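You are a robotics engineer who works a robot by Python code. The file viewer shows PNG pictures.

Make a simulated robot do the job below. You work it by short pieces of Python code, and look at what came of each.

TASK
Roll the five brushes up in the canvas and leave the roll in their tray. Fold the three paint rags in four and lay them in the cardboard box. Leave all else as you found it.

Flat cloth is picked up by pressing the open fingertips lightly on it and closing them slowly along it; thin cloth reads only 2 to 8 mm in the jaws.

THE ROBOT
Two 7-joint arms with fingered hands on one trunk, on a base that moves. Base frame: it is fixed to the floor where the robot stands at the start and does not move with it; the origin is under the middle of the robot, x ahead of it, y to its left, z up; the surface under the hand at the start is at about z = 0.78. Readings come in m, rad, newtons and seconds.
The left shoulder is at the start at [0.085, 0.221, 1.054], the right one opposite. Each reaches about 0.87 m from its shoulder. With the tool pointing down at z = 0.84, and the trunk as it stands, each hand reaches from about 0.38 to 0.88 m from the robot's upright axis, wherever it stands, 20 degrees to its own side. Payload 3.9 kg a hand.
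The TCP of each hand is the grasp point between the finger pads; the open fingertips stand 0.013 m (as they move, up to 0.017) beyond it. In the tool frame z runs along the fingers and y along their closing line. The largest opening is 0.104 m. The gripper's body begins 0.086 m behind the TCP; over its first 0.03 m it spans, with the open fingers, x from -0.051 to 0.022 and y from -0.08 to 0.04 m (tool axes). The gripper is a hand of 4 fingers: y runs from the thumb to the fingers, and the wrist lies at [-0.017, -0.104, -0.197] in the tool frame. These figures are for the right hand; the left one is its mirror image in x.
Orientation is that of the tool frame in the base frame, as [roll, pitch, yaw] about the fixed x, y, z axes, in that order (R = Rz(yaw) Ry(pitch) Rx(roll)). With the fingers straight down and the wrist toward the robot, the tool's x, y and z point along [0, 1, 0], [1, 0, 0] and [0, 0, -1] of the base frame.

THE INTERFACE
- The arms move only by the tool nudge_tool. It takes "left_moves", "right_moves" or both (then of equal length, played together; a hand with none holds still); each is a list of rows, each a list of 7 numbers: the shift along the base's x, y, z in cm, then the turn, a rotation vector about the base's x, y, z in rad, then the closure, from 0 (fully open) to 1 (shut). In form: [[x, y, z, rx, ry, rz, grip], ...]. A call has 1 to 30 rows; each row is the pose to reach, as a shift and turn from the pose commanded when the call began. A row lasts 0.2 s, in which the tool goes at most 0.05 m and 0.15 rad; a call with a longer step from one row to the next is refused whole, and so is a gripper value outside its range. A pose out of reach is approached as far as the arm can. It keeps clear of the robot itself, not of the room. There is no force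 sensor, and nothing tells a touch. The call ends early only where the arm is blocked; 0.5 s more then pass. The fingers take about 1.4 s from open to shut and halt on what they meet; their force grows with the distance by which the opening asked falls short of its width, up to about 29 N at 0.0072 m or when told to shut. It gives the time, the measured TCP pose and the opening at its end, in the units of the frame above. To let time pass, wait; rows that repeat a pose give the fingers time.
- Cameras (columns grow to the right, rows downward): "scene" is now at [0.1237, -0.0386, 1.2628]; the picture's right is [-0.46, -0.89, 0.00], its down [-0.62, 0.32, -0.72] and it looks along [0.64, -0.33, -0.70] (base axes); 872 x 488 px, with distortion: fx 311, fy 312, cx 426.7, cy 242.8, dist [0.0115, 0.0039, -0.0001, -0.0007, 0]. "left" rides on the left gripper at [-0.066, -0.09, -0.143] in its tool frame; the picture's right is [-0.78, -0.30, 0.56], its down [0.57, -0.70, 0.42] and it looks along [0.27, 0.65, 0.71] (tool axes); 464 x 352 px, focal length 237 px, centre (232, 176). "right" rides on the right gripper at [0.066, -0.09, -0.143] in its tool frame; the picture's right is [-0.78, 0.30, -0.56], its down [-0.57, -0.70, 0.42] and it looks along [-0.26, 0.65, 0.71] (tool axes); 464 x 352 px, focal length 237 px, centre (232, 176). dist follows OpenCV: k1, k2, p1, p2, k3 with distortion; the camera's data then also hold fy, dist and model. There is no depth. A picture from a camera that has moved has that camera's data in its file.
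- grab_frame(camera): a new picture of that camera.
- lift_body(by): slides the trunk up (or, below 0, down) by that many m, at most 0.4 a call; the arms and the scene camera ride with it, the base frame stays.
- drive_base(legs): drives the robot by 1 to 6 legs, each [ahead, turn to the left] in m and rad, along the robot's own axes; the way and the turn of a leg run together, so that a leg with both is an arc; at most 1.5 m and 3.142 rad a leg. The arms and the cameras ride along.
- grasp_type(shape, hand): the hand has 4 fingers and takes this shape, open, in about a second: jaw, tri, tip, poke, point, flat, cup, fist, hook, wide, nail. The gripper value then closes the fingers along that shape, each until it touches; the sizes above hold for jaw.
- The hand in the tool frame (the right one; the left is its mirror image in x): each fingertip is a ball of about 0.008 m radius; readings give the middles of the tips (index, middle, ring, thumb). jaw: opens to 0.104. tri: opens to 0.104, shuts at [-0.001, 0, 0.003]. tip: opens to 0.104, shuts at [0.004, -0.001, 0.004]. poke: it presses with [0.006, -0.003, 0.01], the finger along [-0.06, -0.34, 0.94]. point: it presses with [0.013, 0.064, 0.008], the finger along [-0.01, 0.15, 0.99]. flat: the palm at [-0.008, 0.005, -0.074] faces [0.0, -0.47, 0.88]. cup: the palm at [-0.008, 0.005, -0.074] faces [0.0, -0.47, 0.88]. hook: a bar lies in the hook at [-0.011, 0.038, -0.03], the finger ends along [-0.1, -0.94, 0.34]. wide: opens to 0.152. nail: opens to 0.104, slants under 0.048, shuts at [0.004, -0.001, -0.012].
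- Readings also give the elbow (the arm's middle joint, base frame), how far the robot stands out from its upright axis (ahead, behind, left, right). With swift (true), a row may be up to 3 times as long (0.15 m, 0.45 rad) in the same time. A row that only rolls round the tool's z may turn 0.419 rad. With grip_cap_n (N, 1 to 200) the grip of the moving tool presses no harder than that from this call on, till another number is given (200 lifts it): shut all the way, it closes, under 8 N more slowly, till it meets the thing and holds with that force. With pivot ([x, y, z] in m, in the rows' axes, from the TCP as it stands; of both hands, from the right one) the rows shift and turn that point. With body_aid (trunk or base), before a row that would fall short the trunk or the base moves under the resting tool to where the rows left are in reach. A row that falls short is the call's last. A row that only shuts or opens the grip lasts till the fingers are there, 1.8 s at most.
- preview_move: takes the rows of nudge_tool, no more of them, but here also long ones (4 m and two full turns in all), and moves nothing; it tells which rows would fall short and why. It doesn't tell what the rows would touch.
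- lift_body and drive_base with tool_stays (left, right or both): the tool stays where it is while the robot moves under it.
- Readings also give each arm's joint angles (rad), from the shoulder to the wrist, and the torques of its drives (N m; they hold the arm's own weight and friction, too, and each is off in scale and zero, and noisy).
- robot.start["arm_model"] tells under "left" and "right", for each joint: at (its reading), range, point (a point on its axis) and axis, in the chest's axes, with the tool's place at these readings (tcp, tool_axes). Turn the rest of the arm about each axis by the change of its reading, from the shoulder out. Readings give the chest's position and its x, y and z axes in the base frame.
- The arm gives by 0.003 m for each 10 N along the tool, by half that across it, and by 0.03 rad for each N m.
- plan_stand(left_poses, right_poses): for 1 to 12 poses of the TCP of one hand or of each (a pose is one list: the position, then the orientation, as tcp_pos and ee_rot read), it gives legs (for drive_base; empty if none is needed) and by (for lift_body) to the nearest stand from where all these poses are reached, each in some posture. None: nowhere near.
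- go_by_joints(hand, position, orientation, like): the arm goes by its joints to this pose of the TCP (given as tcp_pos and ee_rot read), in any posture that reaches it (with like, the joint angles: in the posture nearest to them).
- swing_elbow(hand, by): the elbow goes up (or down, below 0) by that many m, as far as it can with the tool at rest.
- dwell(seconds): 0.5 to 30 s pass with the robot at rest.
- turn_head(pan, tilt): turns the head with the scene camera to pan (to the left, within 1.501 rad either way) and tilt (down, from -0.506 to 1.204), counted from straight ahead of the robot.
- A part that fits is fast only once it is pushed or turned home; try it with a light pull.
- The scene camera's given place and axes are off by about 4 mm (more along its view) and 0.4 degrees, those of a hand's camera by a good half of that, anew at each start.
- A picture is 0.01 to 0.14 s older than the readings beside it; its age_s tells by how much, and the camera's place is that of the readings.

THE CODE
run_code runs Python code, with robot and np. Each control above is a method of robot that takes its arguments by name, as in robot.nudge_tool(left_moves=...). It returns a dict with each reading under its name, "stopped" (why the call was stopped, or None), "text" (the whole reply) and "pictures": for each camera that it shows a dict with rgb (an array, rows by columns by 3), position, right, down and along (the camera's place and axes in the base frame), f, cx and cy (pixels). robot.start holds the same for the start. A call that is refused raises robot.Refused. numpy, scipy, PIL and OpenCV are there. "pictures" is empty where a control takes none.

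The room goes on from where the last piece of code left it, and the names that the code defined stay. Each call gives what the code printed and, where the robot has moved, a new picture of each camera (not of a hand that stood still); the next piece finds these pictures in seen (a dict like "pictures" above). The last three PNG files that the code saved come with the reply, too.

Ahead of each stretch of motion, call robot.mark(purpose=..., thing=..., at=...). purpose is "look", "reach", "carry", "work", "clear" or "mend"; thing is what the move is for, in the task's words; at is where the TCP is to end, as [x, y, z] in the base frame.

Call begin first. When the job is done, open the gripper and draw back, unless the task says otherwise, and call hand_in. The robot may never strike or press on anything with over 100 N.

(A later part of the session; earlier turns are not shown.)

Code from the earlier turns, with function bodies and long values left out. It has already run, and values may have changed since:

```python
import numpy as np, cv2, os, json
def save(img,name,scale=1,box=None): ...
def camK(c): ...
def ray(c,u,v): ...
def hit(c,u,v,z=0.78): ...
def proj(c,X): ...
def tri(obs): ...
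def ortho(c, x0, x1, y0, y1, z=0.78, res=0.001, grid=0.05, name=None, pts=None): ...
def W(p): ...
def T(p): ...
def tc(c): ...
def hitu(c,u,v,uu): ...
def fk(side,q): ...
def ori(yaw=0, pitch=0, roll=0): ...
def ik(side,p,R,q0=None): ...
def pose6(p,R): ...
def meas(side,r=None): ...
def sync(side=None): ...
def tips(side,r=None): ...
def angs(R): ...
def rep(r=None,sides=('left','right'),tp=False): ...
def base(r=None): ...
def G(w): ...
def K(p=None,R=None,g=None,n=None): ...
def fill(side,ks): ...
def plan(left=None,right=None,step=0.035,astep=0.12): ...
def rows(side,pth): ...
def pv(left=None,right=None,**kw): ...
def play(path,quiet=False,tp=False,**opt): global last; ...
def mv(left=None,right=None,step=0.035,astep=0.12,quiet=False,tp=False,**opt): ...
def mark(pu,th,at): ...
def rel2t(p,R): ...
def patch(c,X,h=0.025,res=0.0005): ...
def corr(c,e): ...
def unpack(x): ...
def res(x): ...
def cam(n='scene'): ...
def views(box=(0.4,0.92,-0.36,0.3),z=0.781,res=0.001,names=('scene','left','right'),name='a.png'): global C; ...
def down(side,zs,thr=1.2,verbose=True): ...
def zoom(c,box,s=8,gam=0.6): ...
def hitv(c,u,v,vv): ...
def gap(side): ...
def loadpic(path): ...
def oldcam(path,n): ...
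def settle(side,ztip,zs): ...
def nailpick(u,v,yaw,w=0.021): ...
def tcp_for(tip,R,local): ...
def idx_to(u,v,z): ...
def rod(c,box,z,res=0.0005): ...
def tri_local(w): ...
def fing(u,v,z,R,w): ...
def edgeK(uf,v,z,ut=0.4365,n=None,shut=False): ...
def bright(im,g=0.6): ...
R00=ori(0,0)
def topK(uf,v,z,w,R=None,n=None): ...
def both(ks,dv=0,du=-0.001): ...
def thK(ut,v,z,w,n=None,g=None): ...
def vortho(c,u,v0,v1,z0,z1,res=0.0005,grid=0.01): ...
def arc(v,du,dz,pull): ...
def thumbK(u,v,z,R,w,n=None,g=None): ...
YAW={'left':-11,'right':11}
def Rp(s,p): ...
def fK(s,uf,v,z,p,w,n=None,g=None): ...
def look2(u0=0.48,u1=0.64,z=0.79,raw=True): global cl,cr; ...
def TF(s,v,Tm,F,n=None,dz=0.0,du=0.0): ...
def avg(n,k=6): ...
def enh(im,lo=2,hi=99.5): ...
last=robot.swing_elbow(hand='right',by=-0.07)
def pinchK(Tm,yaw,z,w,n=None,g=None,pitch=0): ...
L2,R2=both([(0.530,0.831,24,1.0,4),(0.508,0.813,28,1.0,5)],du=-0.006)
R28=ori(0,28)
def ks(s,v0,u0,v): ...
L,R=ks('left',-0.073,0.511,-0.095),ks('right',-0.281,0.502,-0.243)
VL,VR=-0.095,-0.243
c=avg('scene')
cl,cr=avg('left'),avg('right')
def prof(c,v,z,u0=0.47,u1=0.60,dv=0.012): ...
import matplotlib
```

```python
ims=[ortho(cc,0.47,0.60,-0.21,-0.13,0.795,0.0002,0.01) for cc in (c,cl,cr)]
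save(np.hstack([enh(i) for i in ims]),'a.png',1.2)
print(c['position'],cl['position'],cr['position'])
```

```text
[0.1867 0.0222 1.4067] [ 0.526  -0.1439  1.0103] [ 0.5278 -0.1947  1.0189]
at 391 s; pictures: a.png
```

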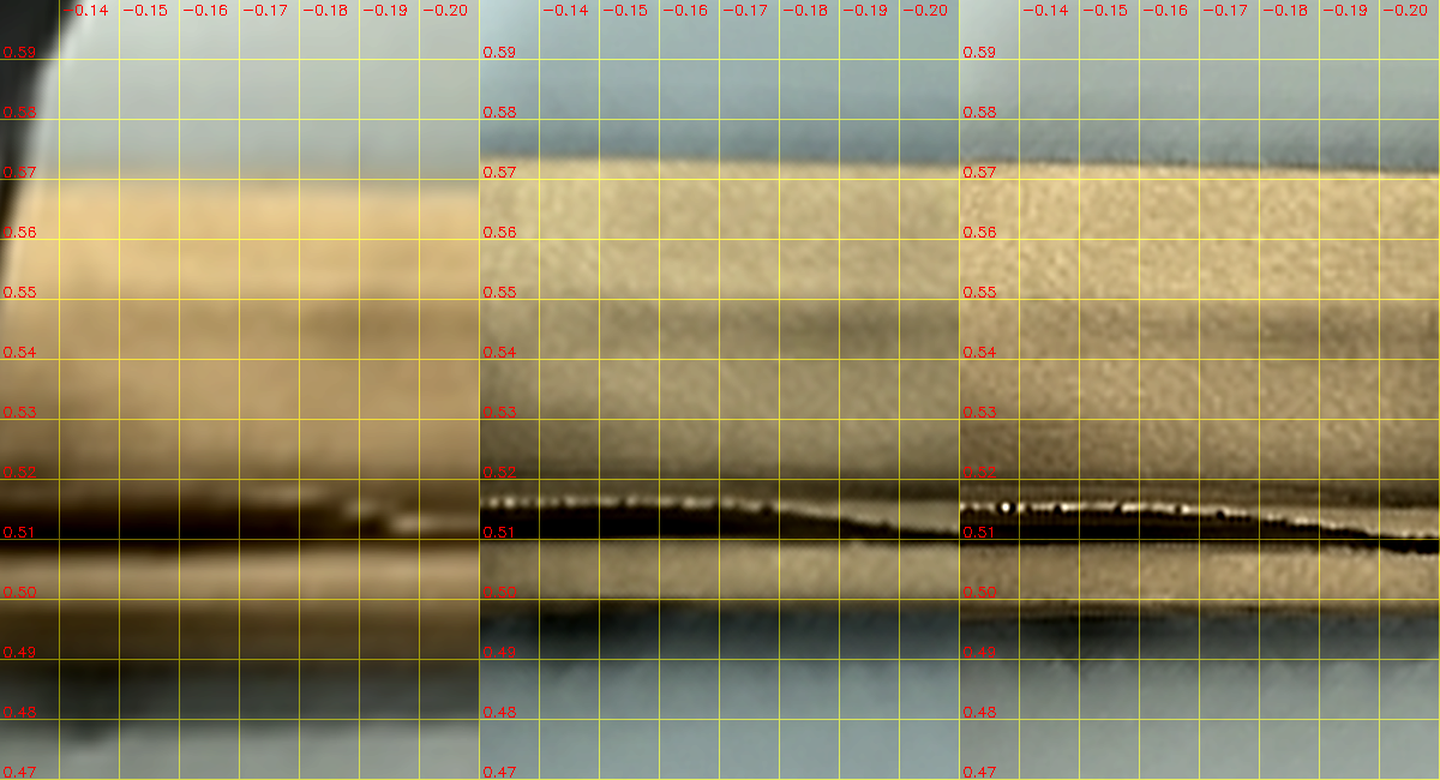

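```python
def ks(s,v,dz,du):
    w=0.03;p=-25
    pts=[(0.527,0.812,3),(0.522,0.8062,2),(0.512,0.8010,2),(0.501,0.7965,2),(0.488,0.7930,2),(0.474,0.7905,2),(0.458,0.7895,3),(0.452,0.805,2)]
    return [fK(s,u+du,v,z+dz+0.001,p,w,n) for u,z,n in pts]
L,R=ks('left',VL,0.0,0.0),ks('right',VR,-0.0005,-0.004)
mark('work','canvas',R[-2]['p'])
mv(left=L,right=R,tp=False)
look2(0.43,0.61,0.786)
c=avg('scene'); ortho(c,0.43,0.62,-0.36,0.02,0.786,0.0003,0.02,'c.png')
```

```text
left tcp [ 0.4327 -0.0949  0.8201] err mm [-0.6  0.1  0.9] ypr [-10.  -24.8  -4.5] w 0.0277 elbow [0.35 0.28 1.01]
right tcp [ 0.43   -0.2435  0.82  ] err mm [ 0.8 -0.5  1.3] ypr [ 10.2 -24.6   4.6] w 0.03 elbow [ 0.11 -0.43  1.03]
at 395 s; pictures: scene, right, left, a.png, b.png, c.png
```

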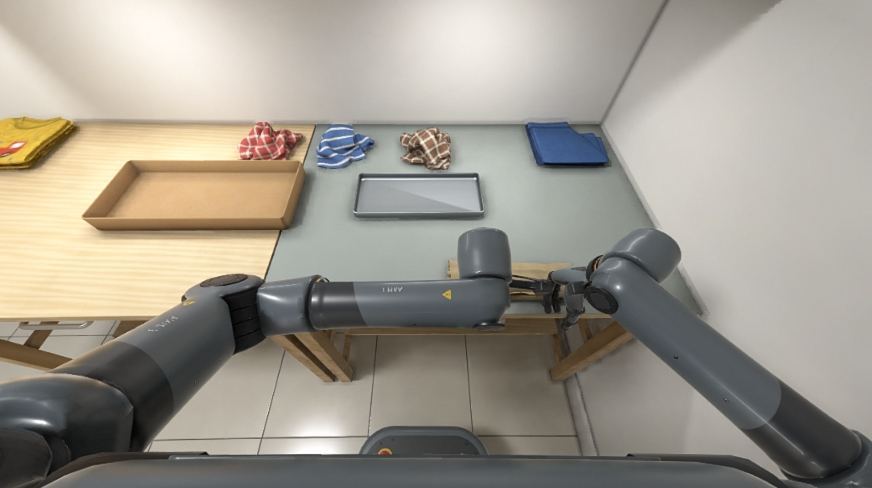

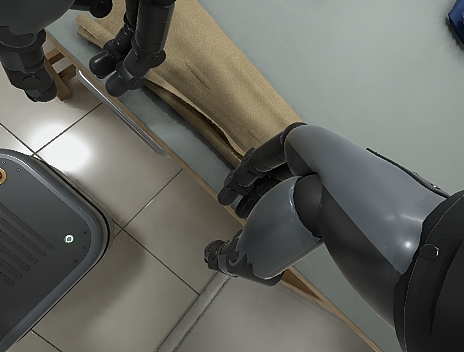

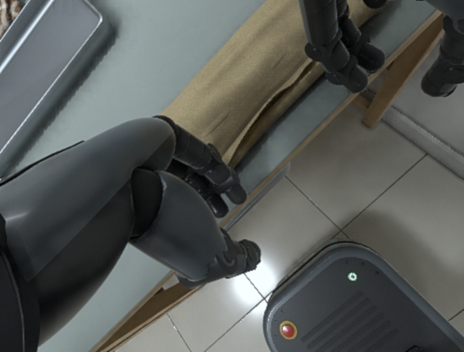

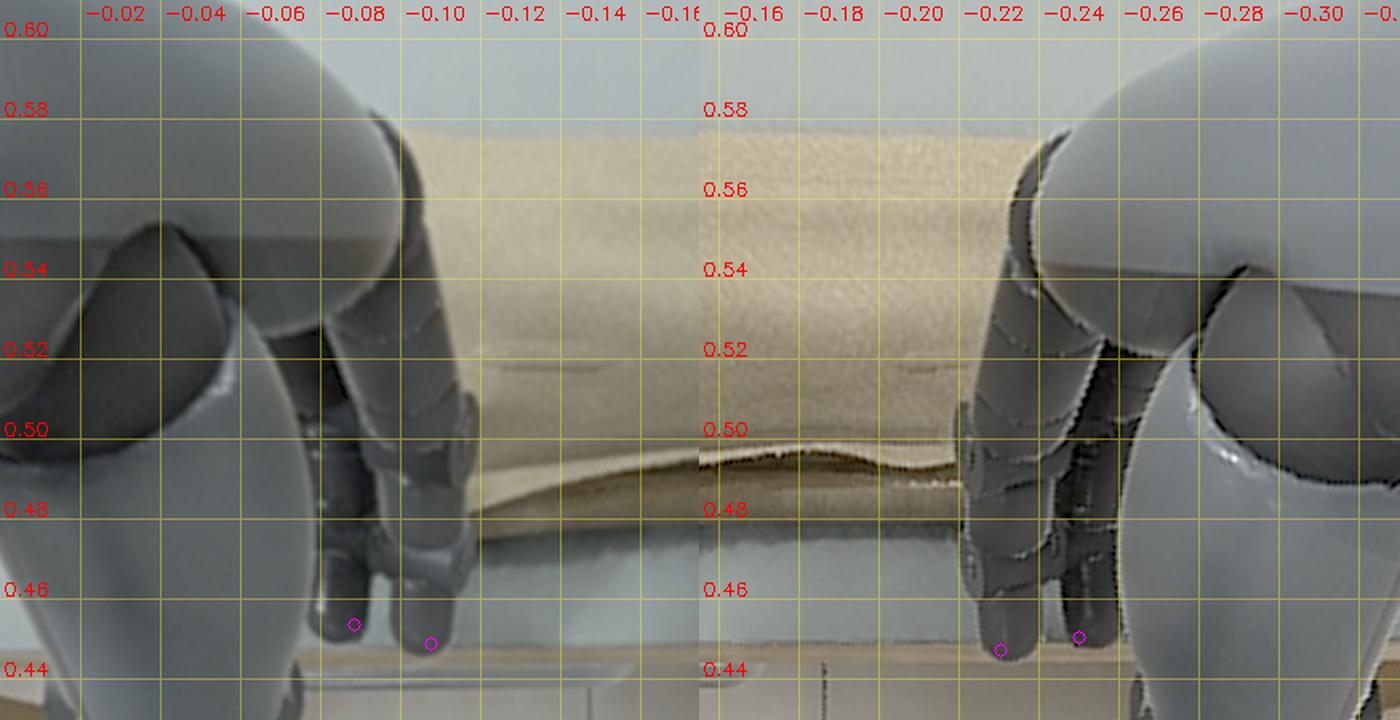

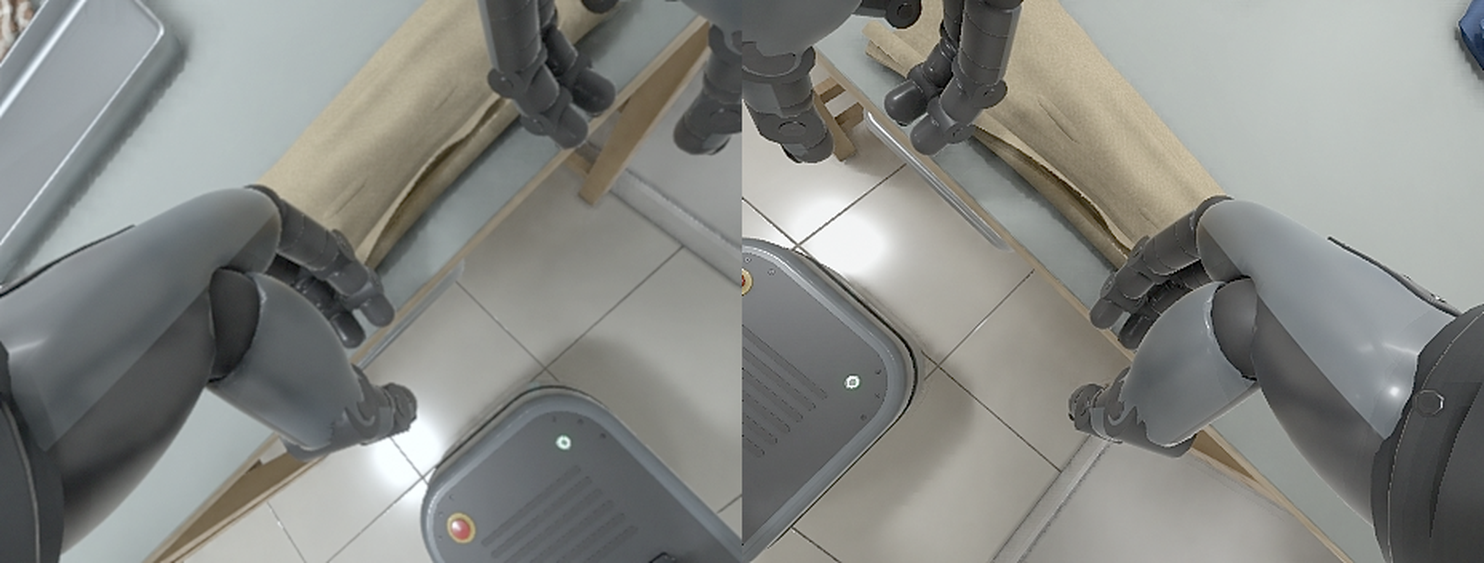

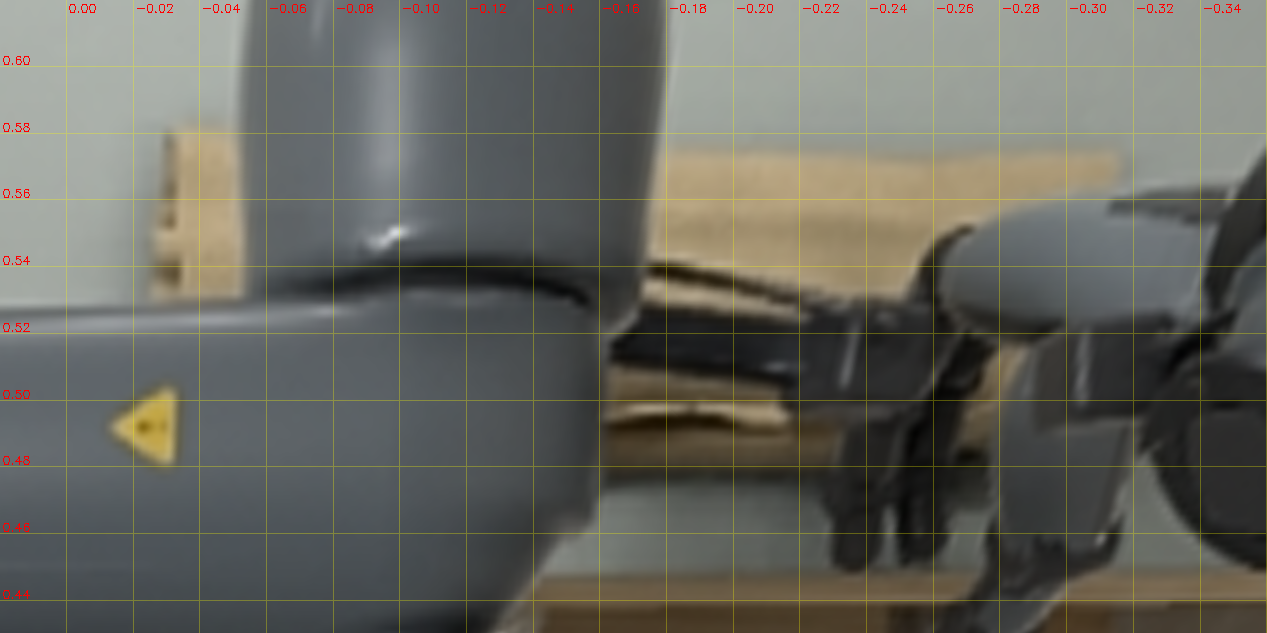

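```python
import inspect
rep()
c=cam('scene'); save(c['rgb'],'s.png',1.5)
look2(0.42,0.66,0.785)
```

```text
left tcp [ 0.4327 -0.0949  0.8201] err mm [-0.6  0.1  0.9] ypr [-10.  -24.8  -4.5] w 0.0277 elbow [0.35 0.28 1.01]
right tcp [ 0.43   -0.2435  0.82  ] err mm [ 0.8 -0.5  1.3] ypr [ 10.2 -24.6   4.6] w 0.03 elbow [ 0.11 -0.43  1.03]
at 395 s; pictures: s.png, a.png, b.png
```

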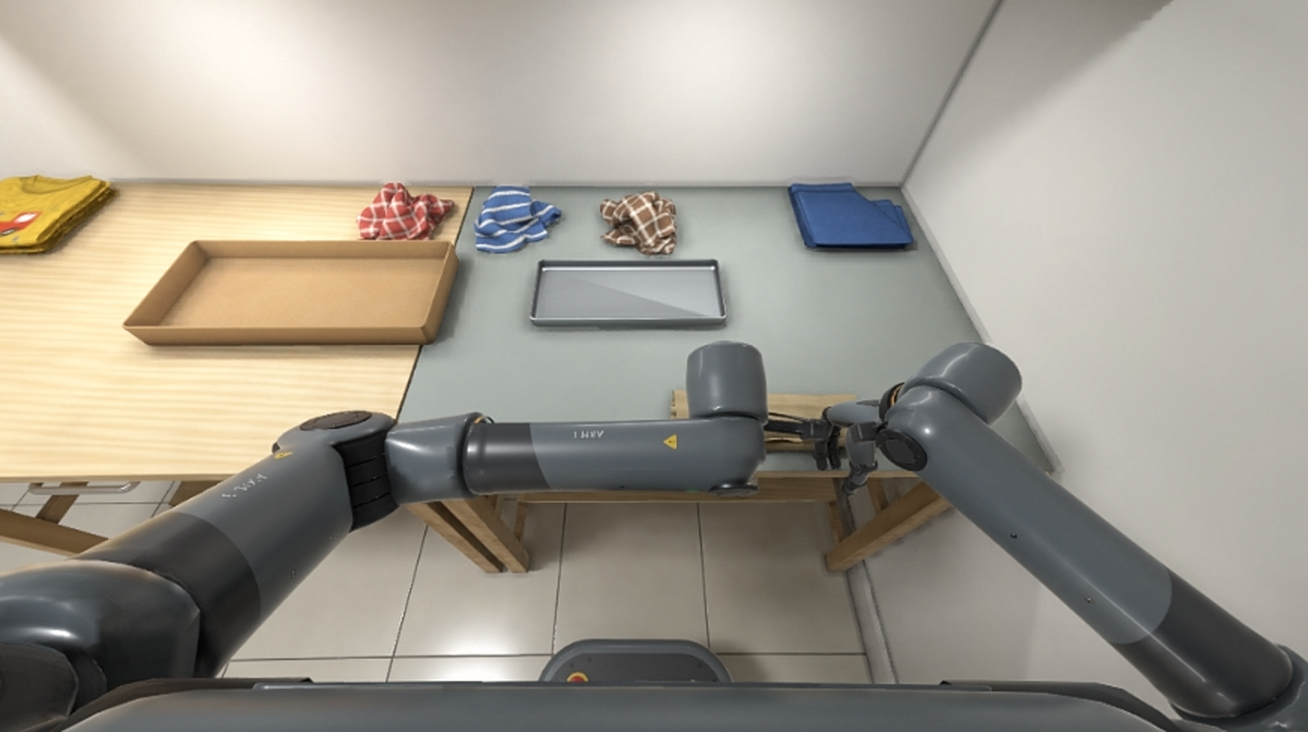

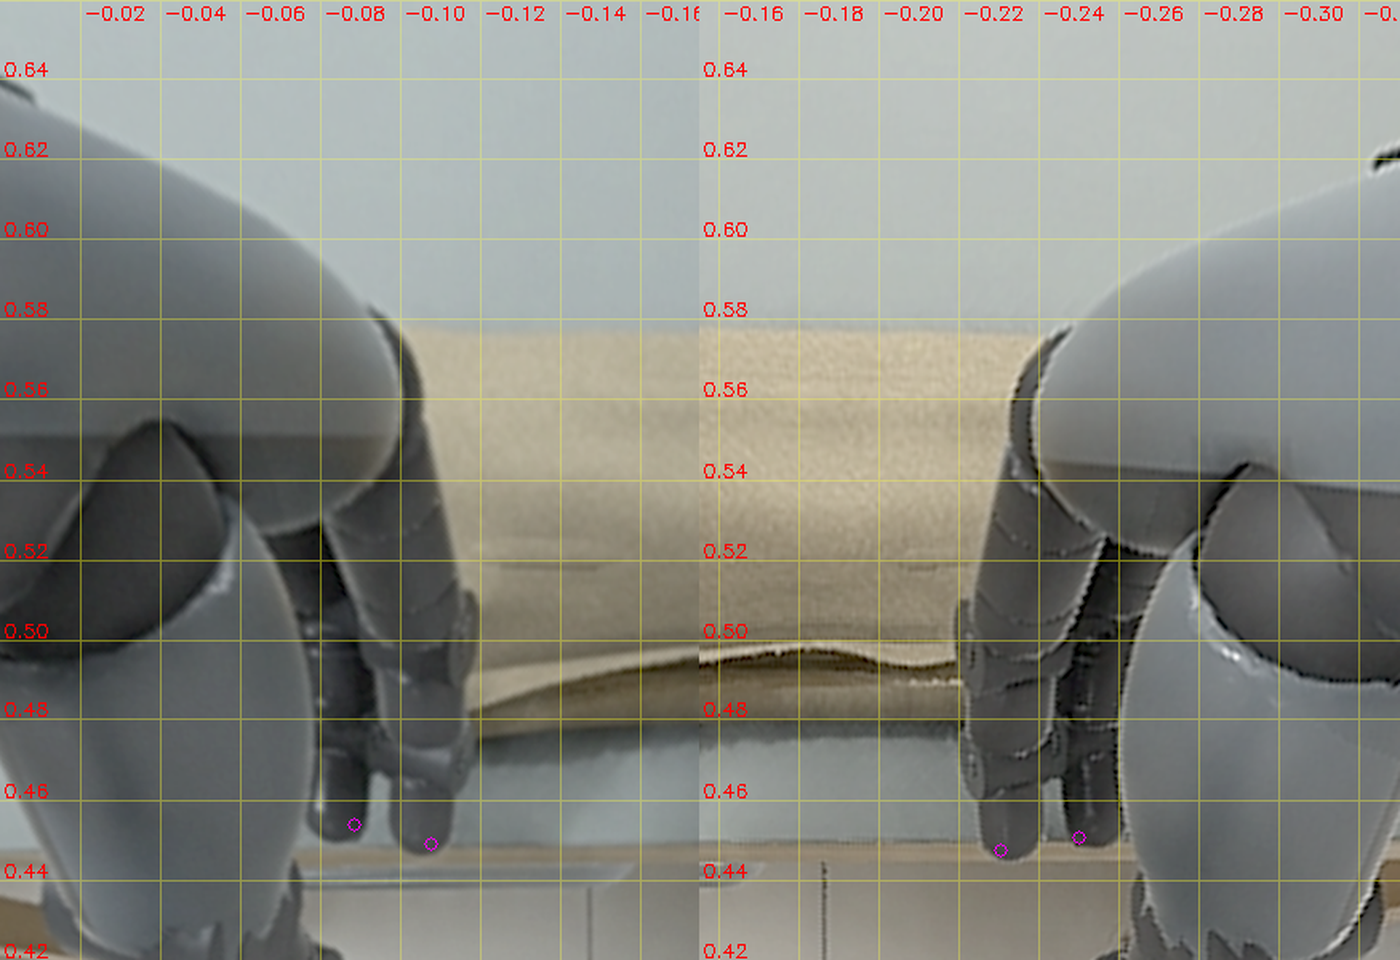

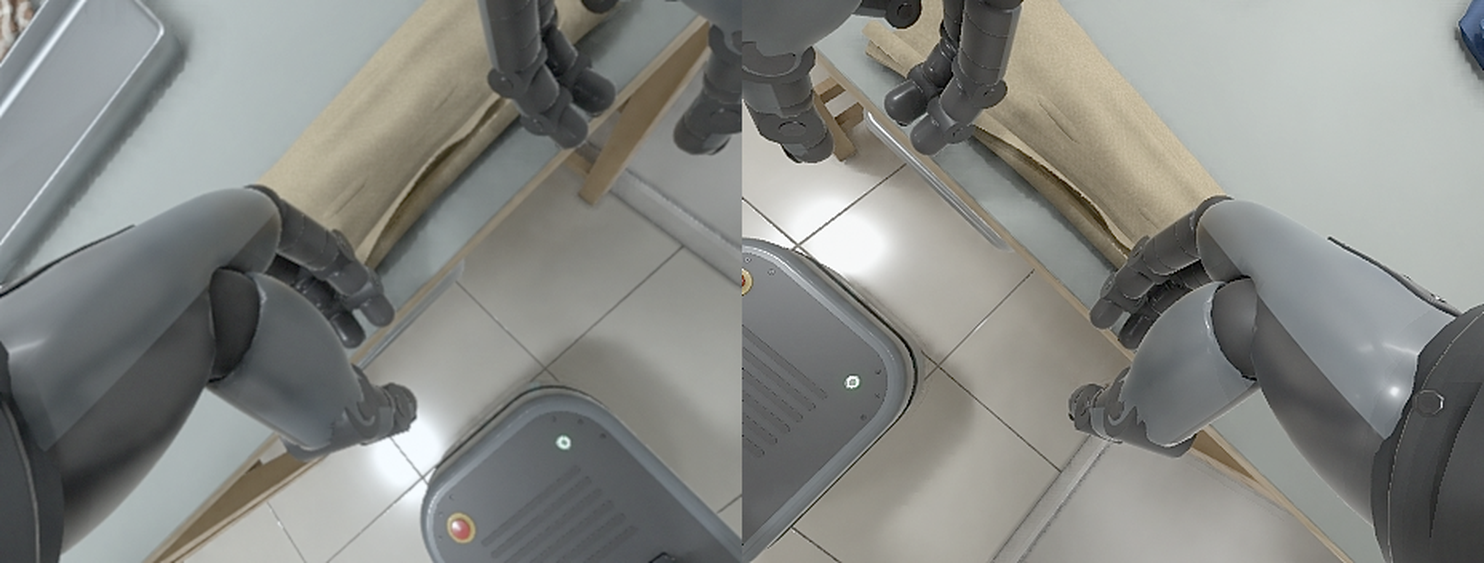

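```python
print(np.array(last['left_fingertips']).round(3), np.array(last['right_fingertips']).round(3))
mark('reach','canvas roll',[0.546,-0.297,0.83])
last=robot.swing_elbow(hand='right',by=-0.07); rep()
L=[K([0.49,-0.07,0.845],Rp('left',-12),G(0.05)),K([0.546,-0.04,0.835],R00,G(0.075))]
R=[K([0.49,-0.268,0.845],Rp('right',-12),G(0.05)),K([0.546,-0.295,0.835],R00,G(0.075))]
o=pv(L,R)
if 'every row' in o['text']:
    mv(L,R,tp=True)
c=avg('scene'); save(c['rgb'],'s.png',1.5)
cl,cr=avg('left'),avg('right')
a=ortho(cl,0.44,0.64,-0.16,0.04,0.785,0.0004,0.02,pts=list(tips('left')[[0,1,3]]))
b=ortho(cr,0.44,0.64,-0.36,-0.16,0.785,0.0004,0.02,pts=list(tips('right')[[0,1,3]]))
save(np.hstack([bright(a),bright(b)]),'a.png',1.5)
save(np.hstack([bright(cl['rgb']),bright(cr['rgb'])]),'b.png',1.6)
```

```text
[[-0.009  0.022  0.003]
 [ 0.011  0.023  0.004]
 [ 0.03  -0.007 -0.054]
 [-0.001 -0.024  0.004]] [[ 0.009  0.023  0.004]
 [-0.011  0.023  0.004]
 [-0.03  -0.007 -0.054]
 [-0.    -0.024  0.002]]
left tcp [ 0.4328 -0.0947  0.8202] err mm [-0.4  0.3  1. ] ypr [-10.2 -24.8  -4.5] w 0.0277 elbow [0.36 0.29 1.01]
right tcp [ 0.4296 -0.2432  0.8199] err mm [ 0.4 -0.2  1.2] ypr [ 10.1 -24.7   4.8] w 0.03 elbow [ 0.09 -0.36  0.97]
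every row is in reach
left fingertips at the last pose, as now bent (base frame): [[0.543, -0.175, 0.831], [0.548, -0.155, 0.831], [0.523, -0.13, 0.889], [0.5, -0.156, 0.832]]
right fingertips at the last pose, as now bent (base frame): [[0.493, -0.405, 0.832], [0.487, -0.425, 0.832], [0.455, -0.437, 0.89], [0.445, -0.404, 0.833]]
left tcp [ 0.5459 -0.0398  0.8347] err mm [-0.1  0.2 -0.3] ypr [ 0.1 -0.  -0.2] w 0.0755 elbow [0.36 0.31 1.03]
   tips [[0.5889, -0.0511, 0.831], [0.5906, -0.0292, 0.8309], [0.5386, -0.0102, 0.8884], [0.5001, -0.0385, 0.8323]] 
   q [0.801, 0.445, -1.36, 1.873, 0.208, -1.518, 1.58] tau [10.92, 0.67, 8.27, 5.02, -1.42, 0.17, 0.19]
right tcp [ 0.5483 -0.2948  0.835 ] err mm [2.3 0.2 0. ] ypr [-0.1  0.1 -0.1] w 0.0731 elbow [ 0.1  -0.34  0.95]
   tips [[0.5927, -0.2846, 0.8317], [0.593, -0.3059, 0.8312], [0.5411, -0.3248, 0.8888], [0.5036, -0.2951, 0.8314]] 
   q [-0.197, 0.527, -0.098, 2.147, 0.319, -1.218, 0.319] tau [6.97, 3.99, 5.02, 10.9, -1.23, 0.75, -0.11]
at 398 s; pictures: scene, right, left, s.png, a.png, b.png
```

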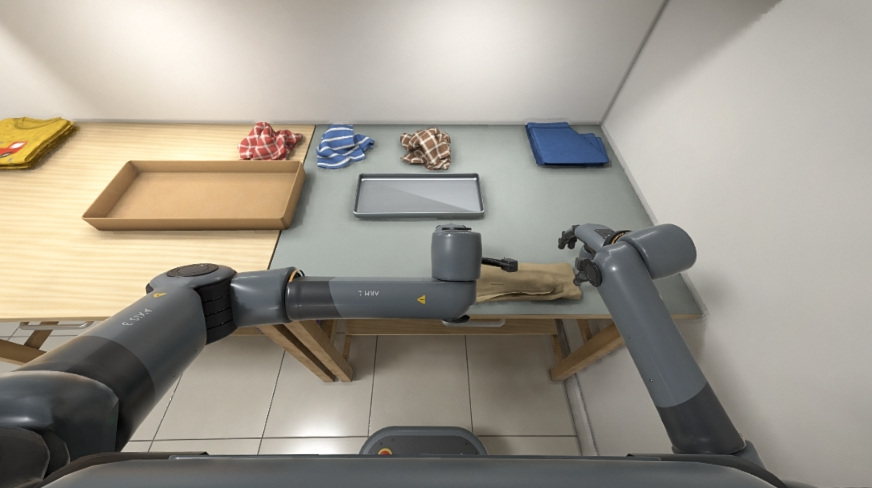

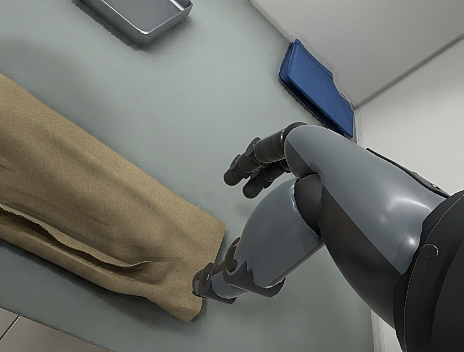

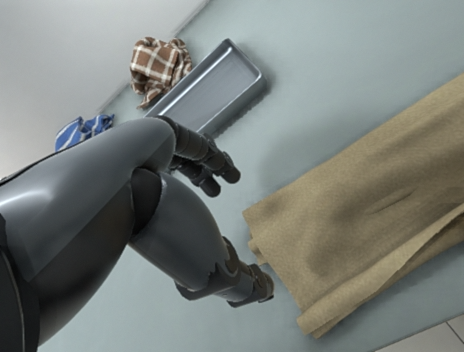

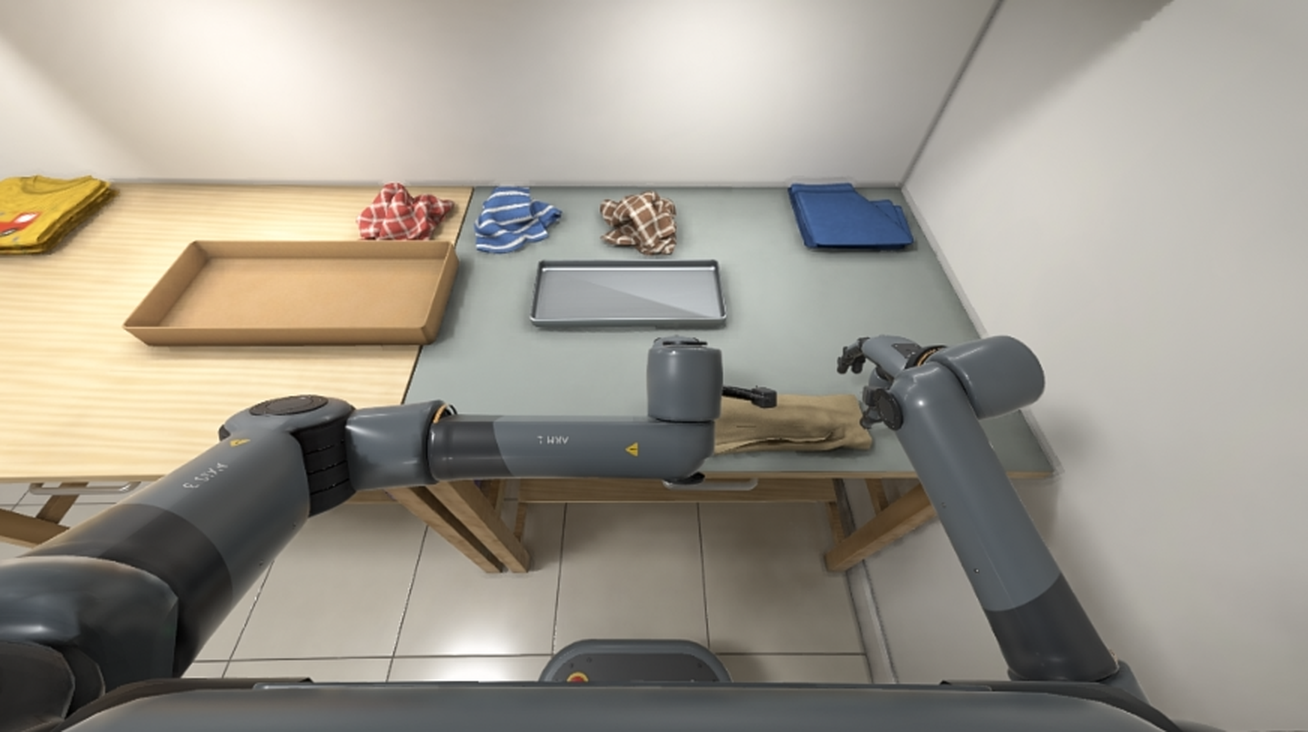

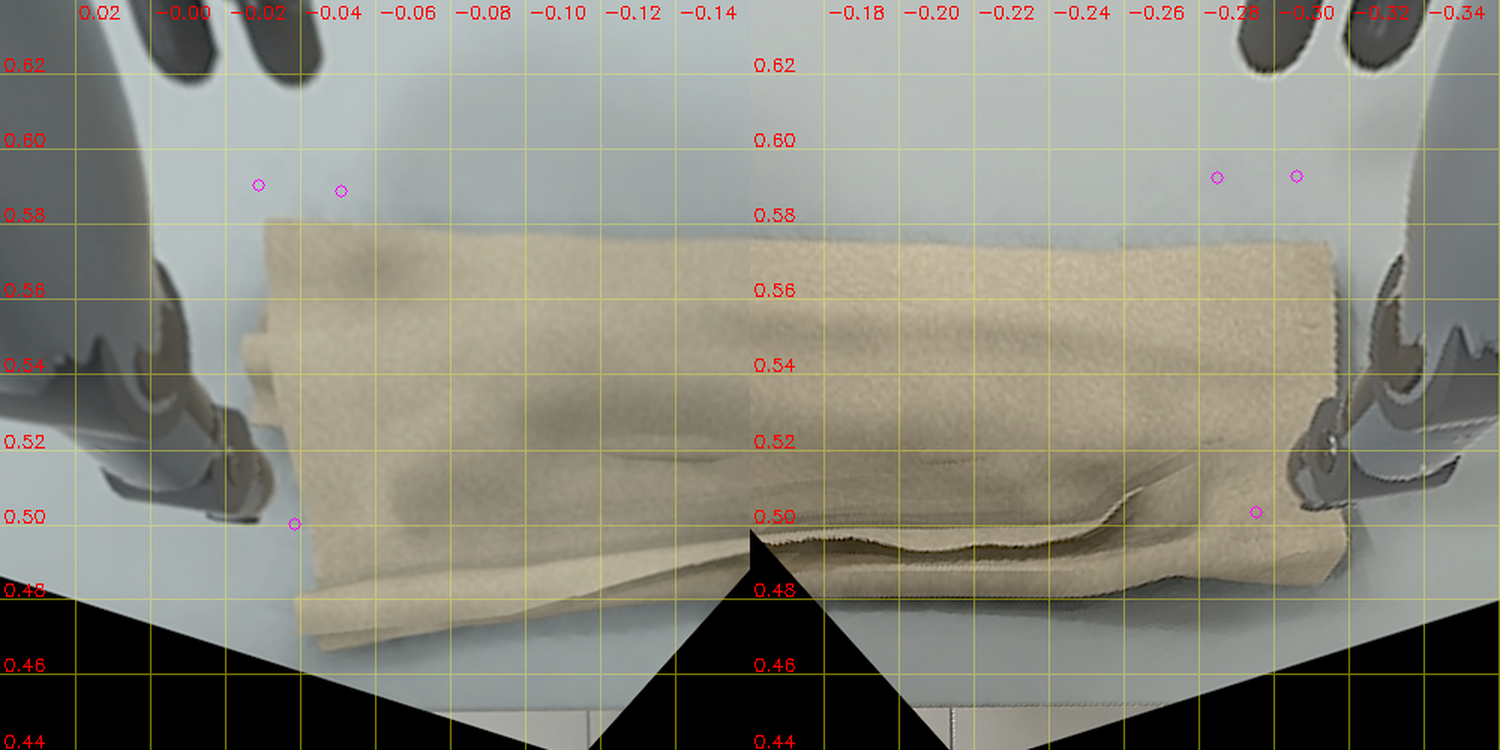

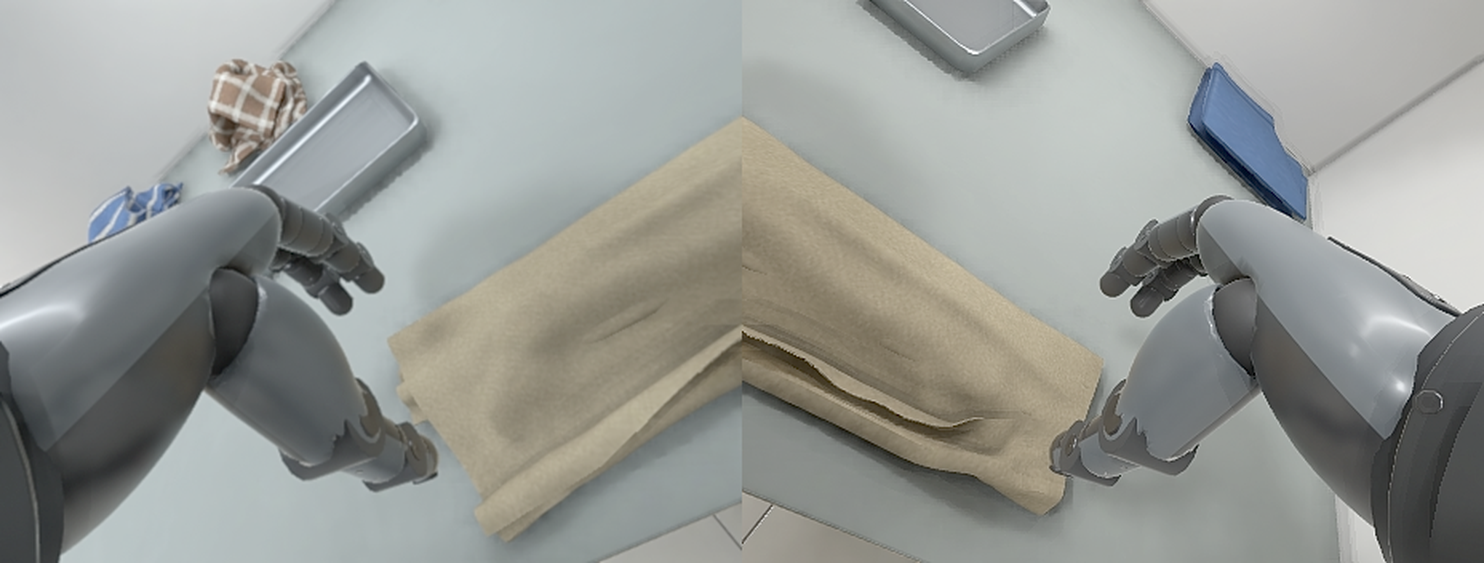

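```python
mark('reach','canvas roll',[0.541,-0.297,0.789])
Rl,Rr=ori(0,-1),ori(0,-2)
L=[K([0.550,-0.050,0.805],Rl,G(0.067),2),K([0.550,-0.050,0.7885],Rl,G(0.067),3),K(n=1),K([0.541,-0.050,0.7885],Rl,1.0,16),K(n=2)]
R=[K([0.546,-0.297,0.805],Rr,G(0.067),2),K([0.546,-0.297,0.7885],Rr,G(0.067),3),K(n=1),K([0.539,-0.297,0.7885],Rr,1.0,16),K(n=2)]
mv(L,R,tp=True); print(gap('left'),gap('right'))
def lookends(z=0.785,u0=0.44,u1=0.64,vl=-0.06,vr=-0.26):
    global cl,cr
    cl,cr=avg('left',3),avg('right',3)
    a=ortho(cl,u0,u1,vl-0.1,vl+0.1,z,0.0004,0.02,pts=list(tips('left')[[0,1,3]]))
    b=ortho(cr,u0,u1,vr-0.1,vr+0.1,z,0.0004,0.02,pts=list(tips('right')[[0,1,3]]))
    save(np.hstack([bright(a),bright(b)]),'a.png',1.5)
    save(np.hstack([bright(cl['rgb']),bright(cr['rgb'])]),'b.png',1.6)
lookends()
c=avg('scene'); save(zoom(c,(440,220,640,330),6,0.7),'s.png')
```

```text
left tcp [ 0.5438 -0.0513  0.7933] err mm [ 2.8 -1.3  4.8] ypr [ 0.1 -0.4 -0.6] w 0.0072 elbow [0.36 0.31 1.02]
   tips [[0.5589, -0.0591, 0.789], [0.5553, -0.0412, 0.7895], [0.5404, -0.0209, 0.8573], [0.5418, -0.0533, 0.7935]] 
   q [0.778, 0.389, -1.417, 1.751, 0.164, -1.436, 1.62] tau [6.35, 0.77, 4.74, 3.8, 0.61, -0.07, -0.03]
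right tcp [ 0.5421 -0.2966  0.7934] err mm [3.1 0.4 4.9] ypr [-0.1 -1.4 -0.1] w 0.0051 elbow [ 0.1  -0.33  0.95]
   tips [[0.5544, -0.2892, 0.7887], [0.5475, -0.3072, 0.7918], [0.5384, -0.3266, 0.8572], [0.5403, -0.296, 0.7946]] 
   q [-0.216, 0.508, -0.131, 2.053, 0.297, -1.133, 0.302] tau [3.23, 3.41, 2.55, 7.56, -0.47, -0.28, -0.33]
[ 0.0011 -0.0024 -0.0178] [-0.0018 -0.0087 -0.0193]
at 409 s; pictures: scene, right, left, a.png, b.png, s.png
```

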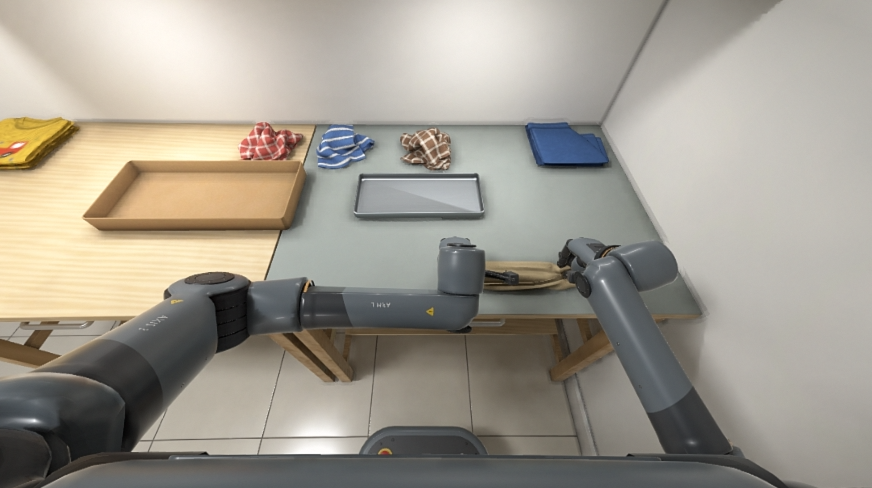

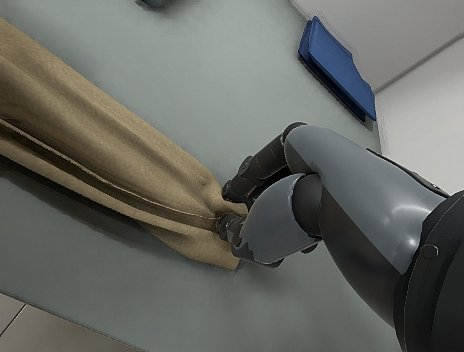

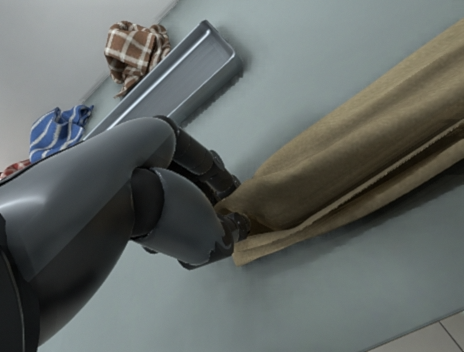

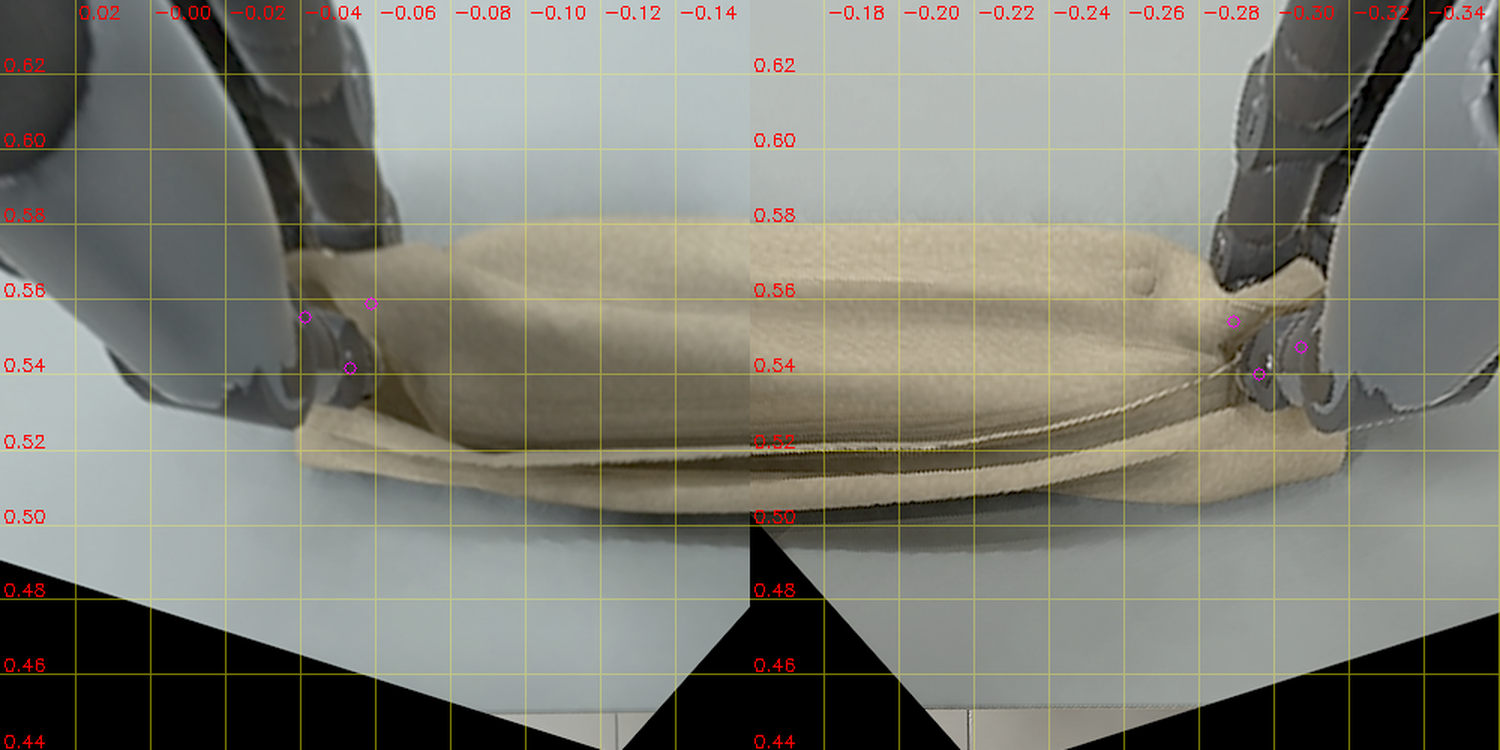

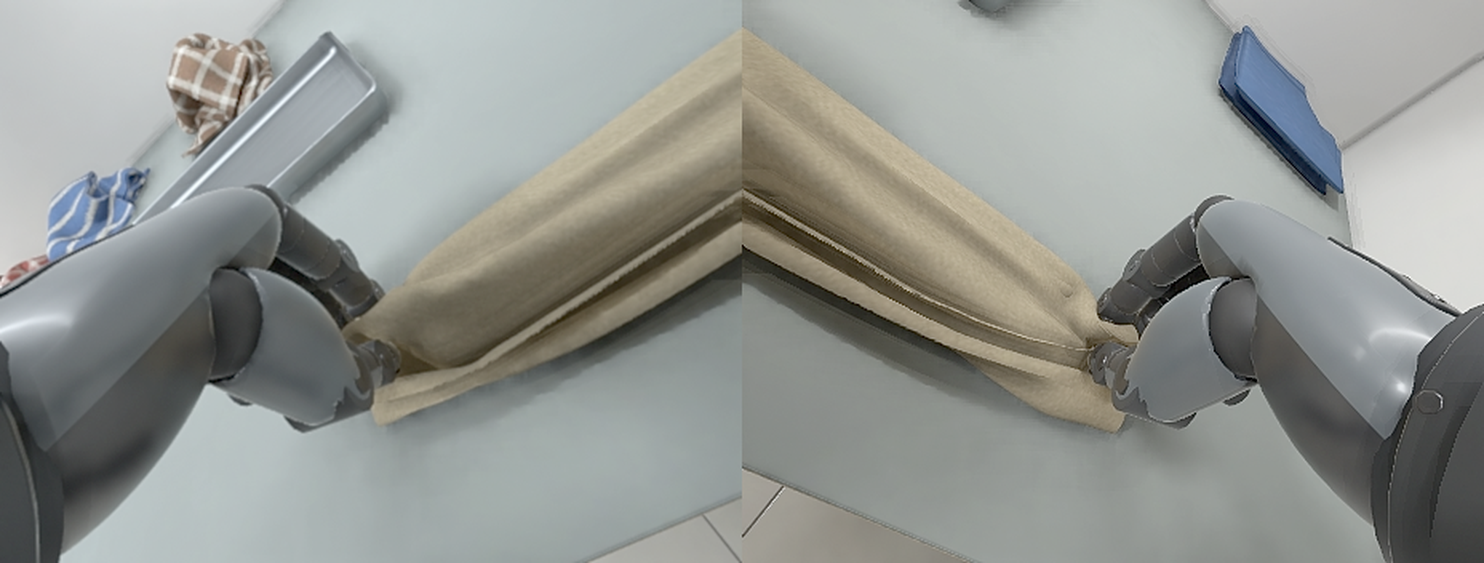

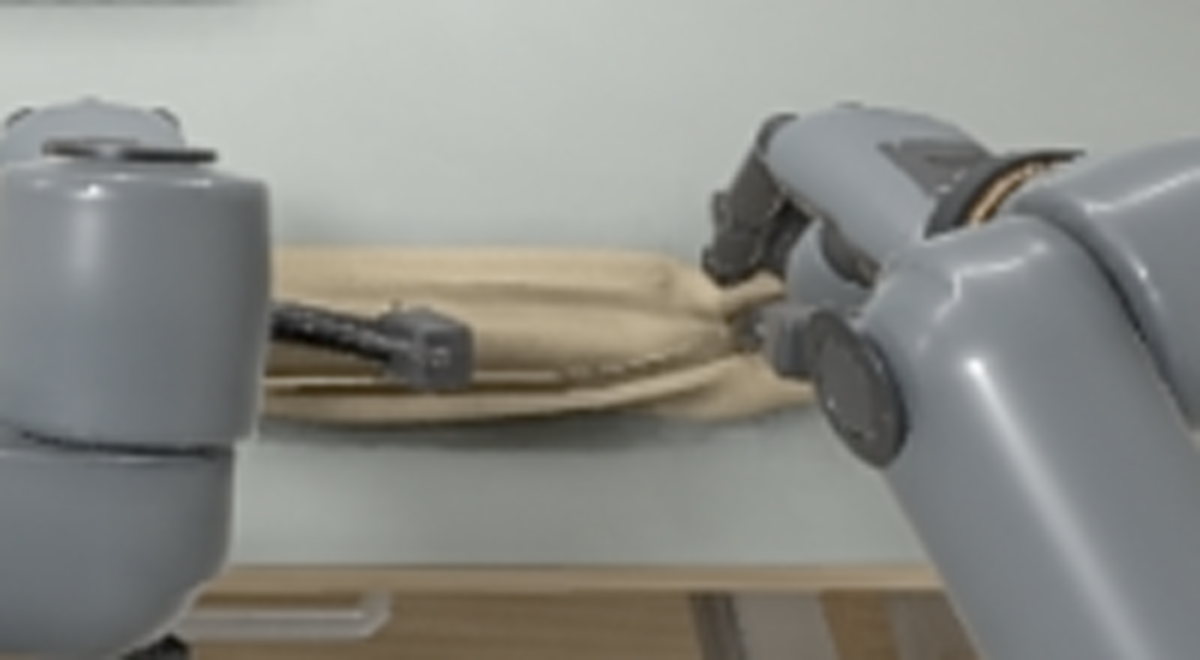

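```python
mark('carry','canvas roll',[0.787,-0.082,0.795])
L=[K([0.543,-0.050,0.797],None,1.0,2),K([0.543,-0.050,0.825],None,1.0,6)]
R=[K([0.541,-0.297,0.797],None,1.0,2),K([0.541,-0.297,0.825],None,1.0,6)]
mv(L,R,tp=True); print(gap('left'),gap('right'))
lookends(0.81)
c=avg('scene'); save(zoom(c,(440,210,640,330),6,0.7),'s.png')
```

```text
left tcp [ 0.5443 -0.0503  0.825 ] err mm [ 1.3 -0.3  0. ] ypr [ 0.  -1.1 -0.1] w 0.0062 elbow [0.36 0.31 1.03]
   tips [[0.5593, -0.0581, 0.8204], [0.5558, -0.0402, 0.8212], [0.5417, -0.0203, 0.8893], [0.5415, -0.0511, 0.8251]] 
   q [0.815, 0.412, -1.375, 1.831, 0.225, -1.511, 1.592] tau [10.88, -0.69, 8.33, 4.86, -1.26, 0.15, 0.15]
right tcp [ 0.5428 -0.2979  0.8261] err mm [ 1.8 -0.9  1.1] ypr [-0.1 -1.8 -0.1] w 0.0025 elbow [ 0.1  -0.34  0.96]
   tips [[0.5551, -0.2906, 0.8213], [0.5478, -0.3086, 0.8242], [0.5396, -0.3279, 0.89], [0.5408, -0.2987, 0.8264]] 
   q [-0.192, 0.534, -0.099, 2.128, 0.337, -1.236, 0.314] tau [7.46, 4.91, 5.25, 10.62, -1.16, 0.68, -0.1]
[ 0.0019 -0.0016 -0.017 ] [-0.0016 -0.0089 -0.0191]
at 413 s; pictures: scene, right, left, a.png, b.png, s.png
```

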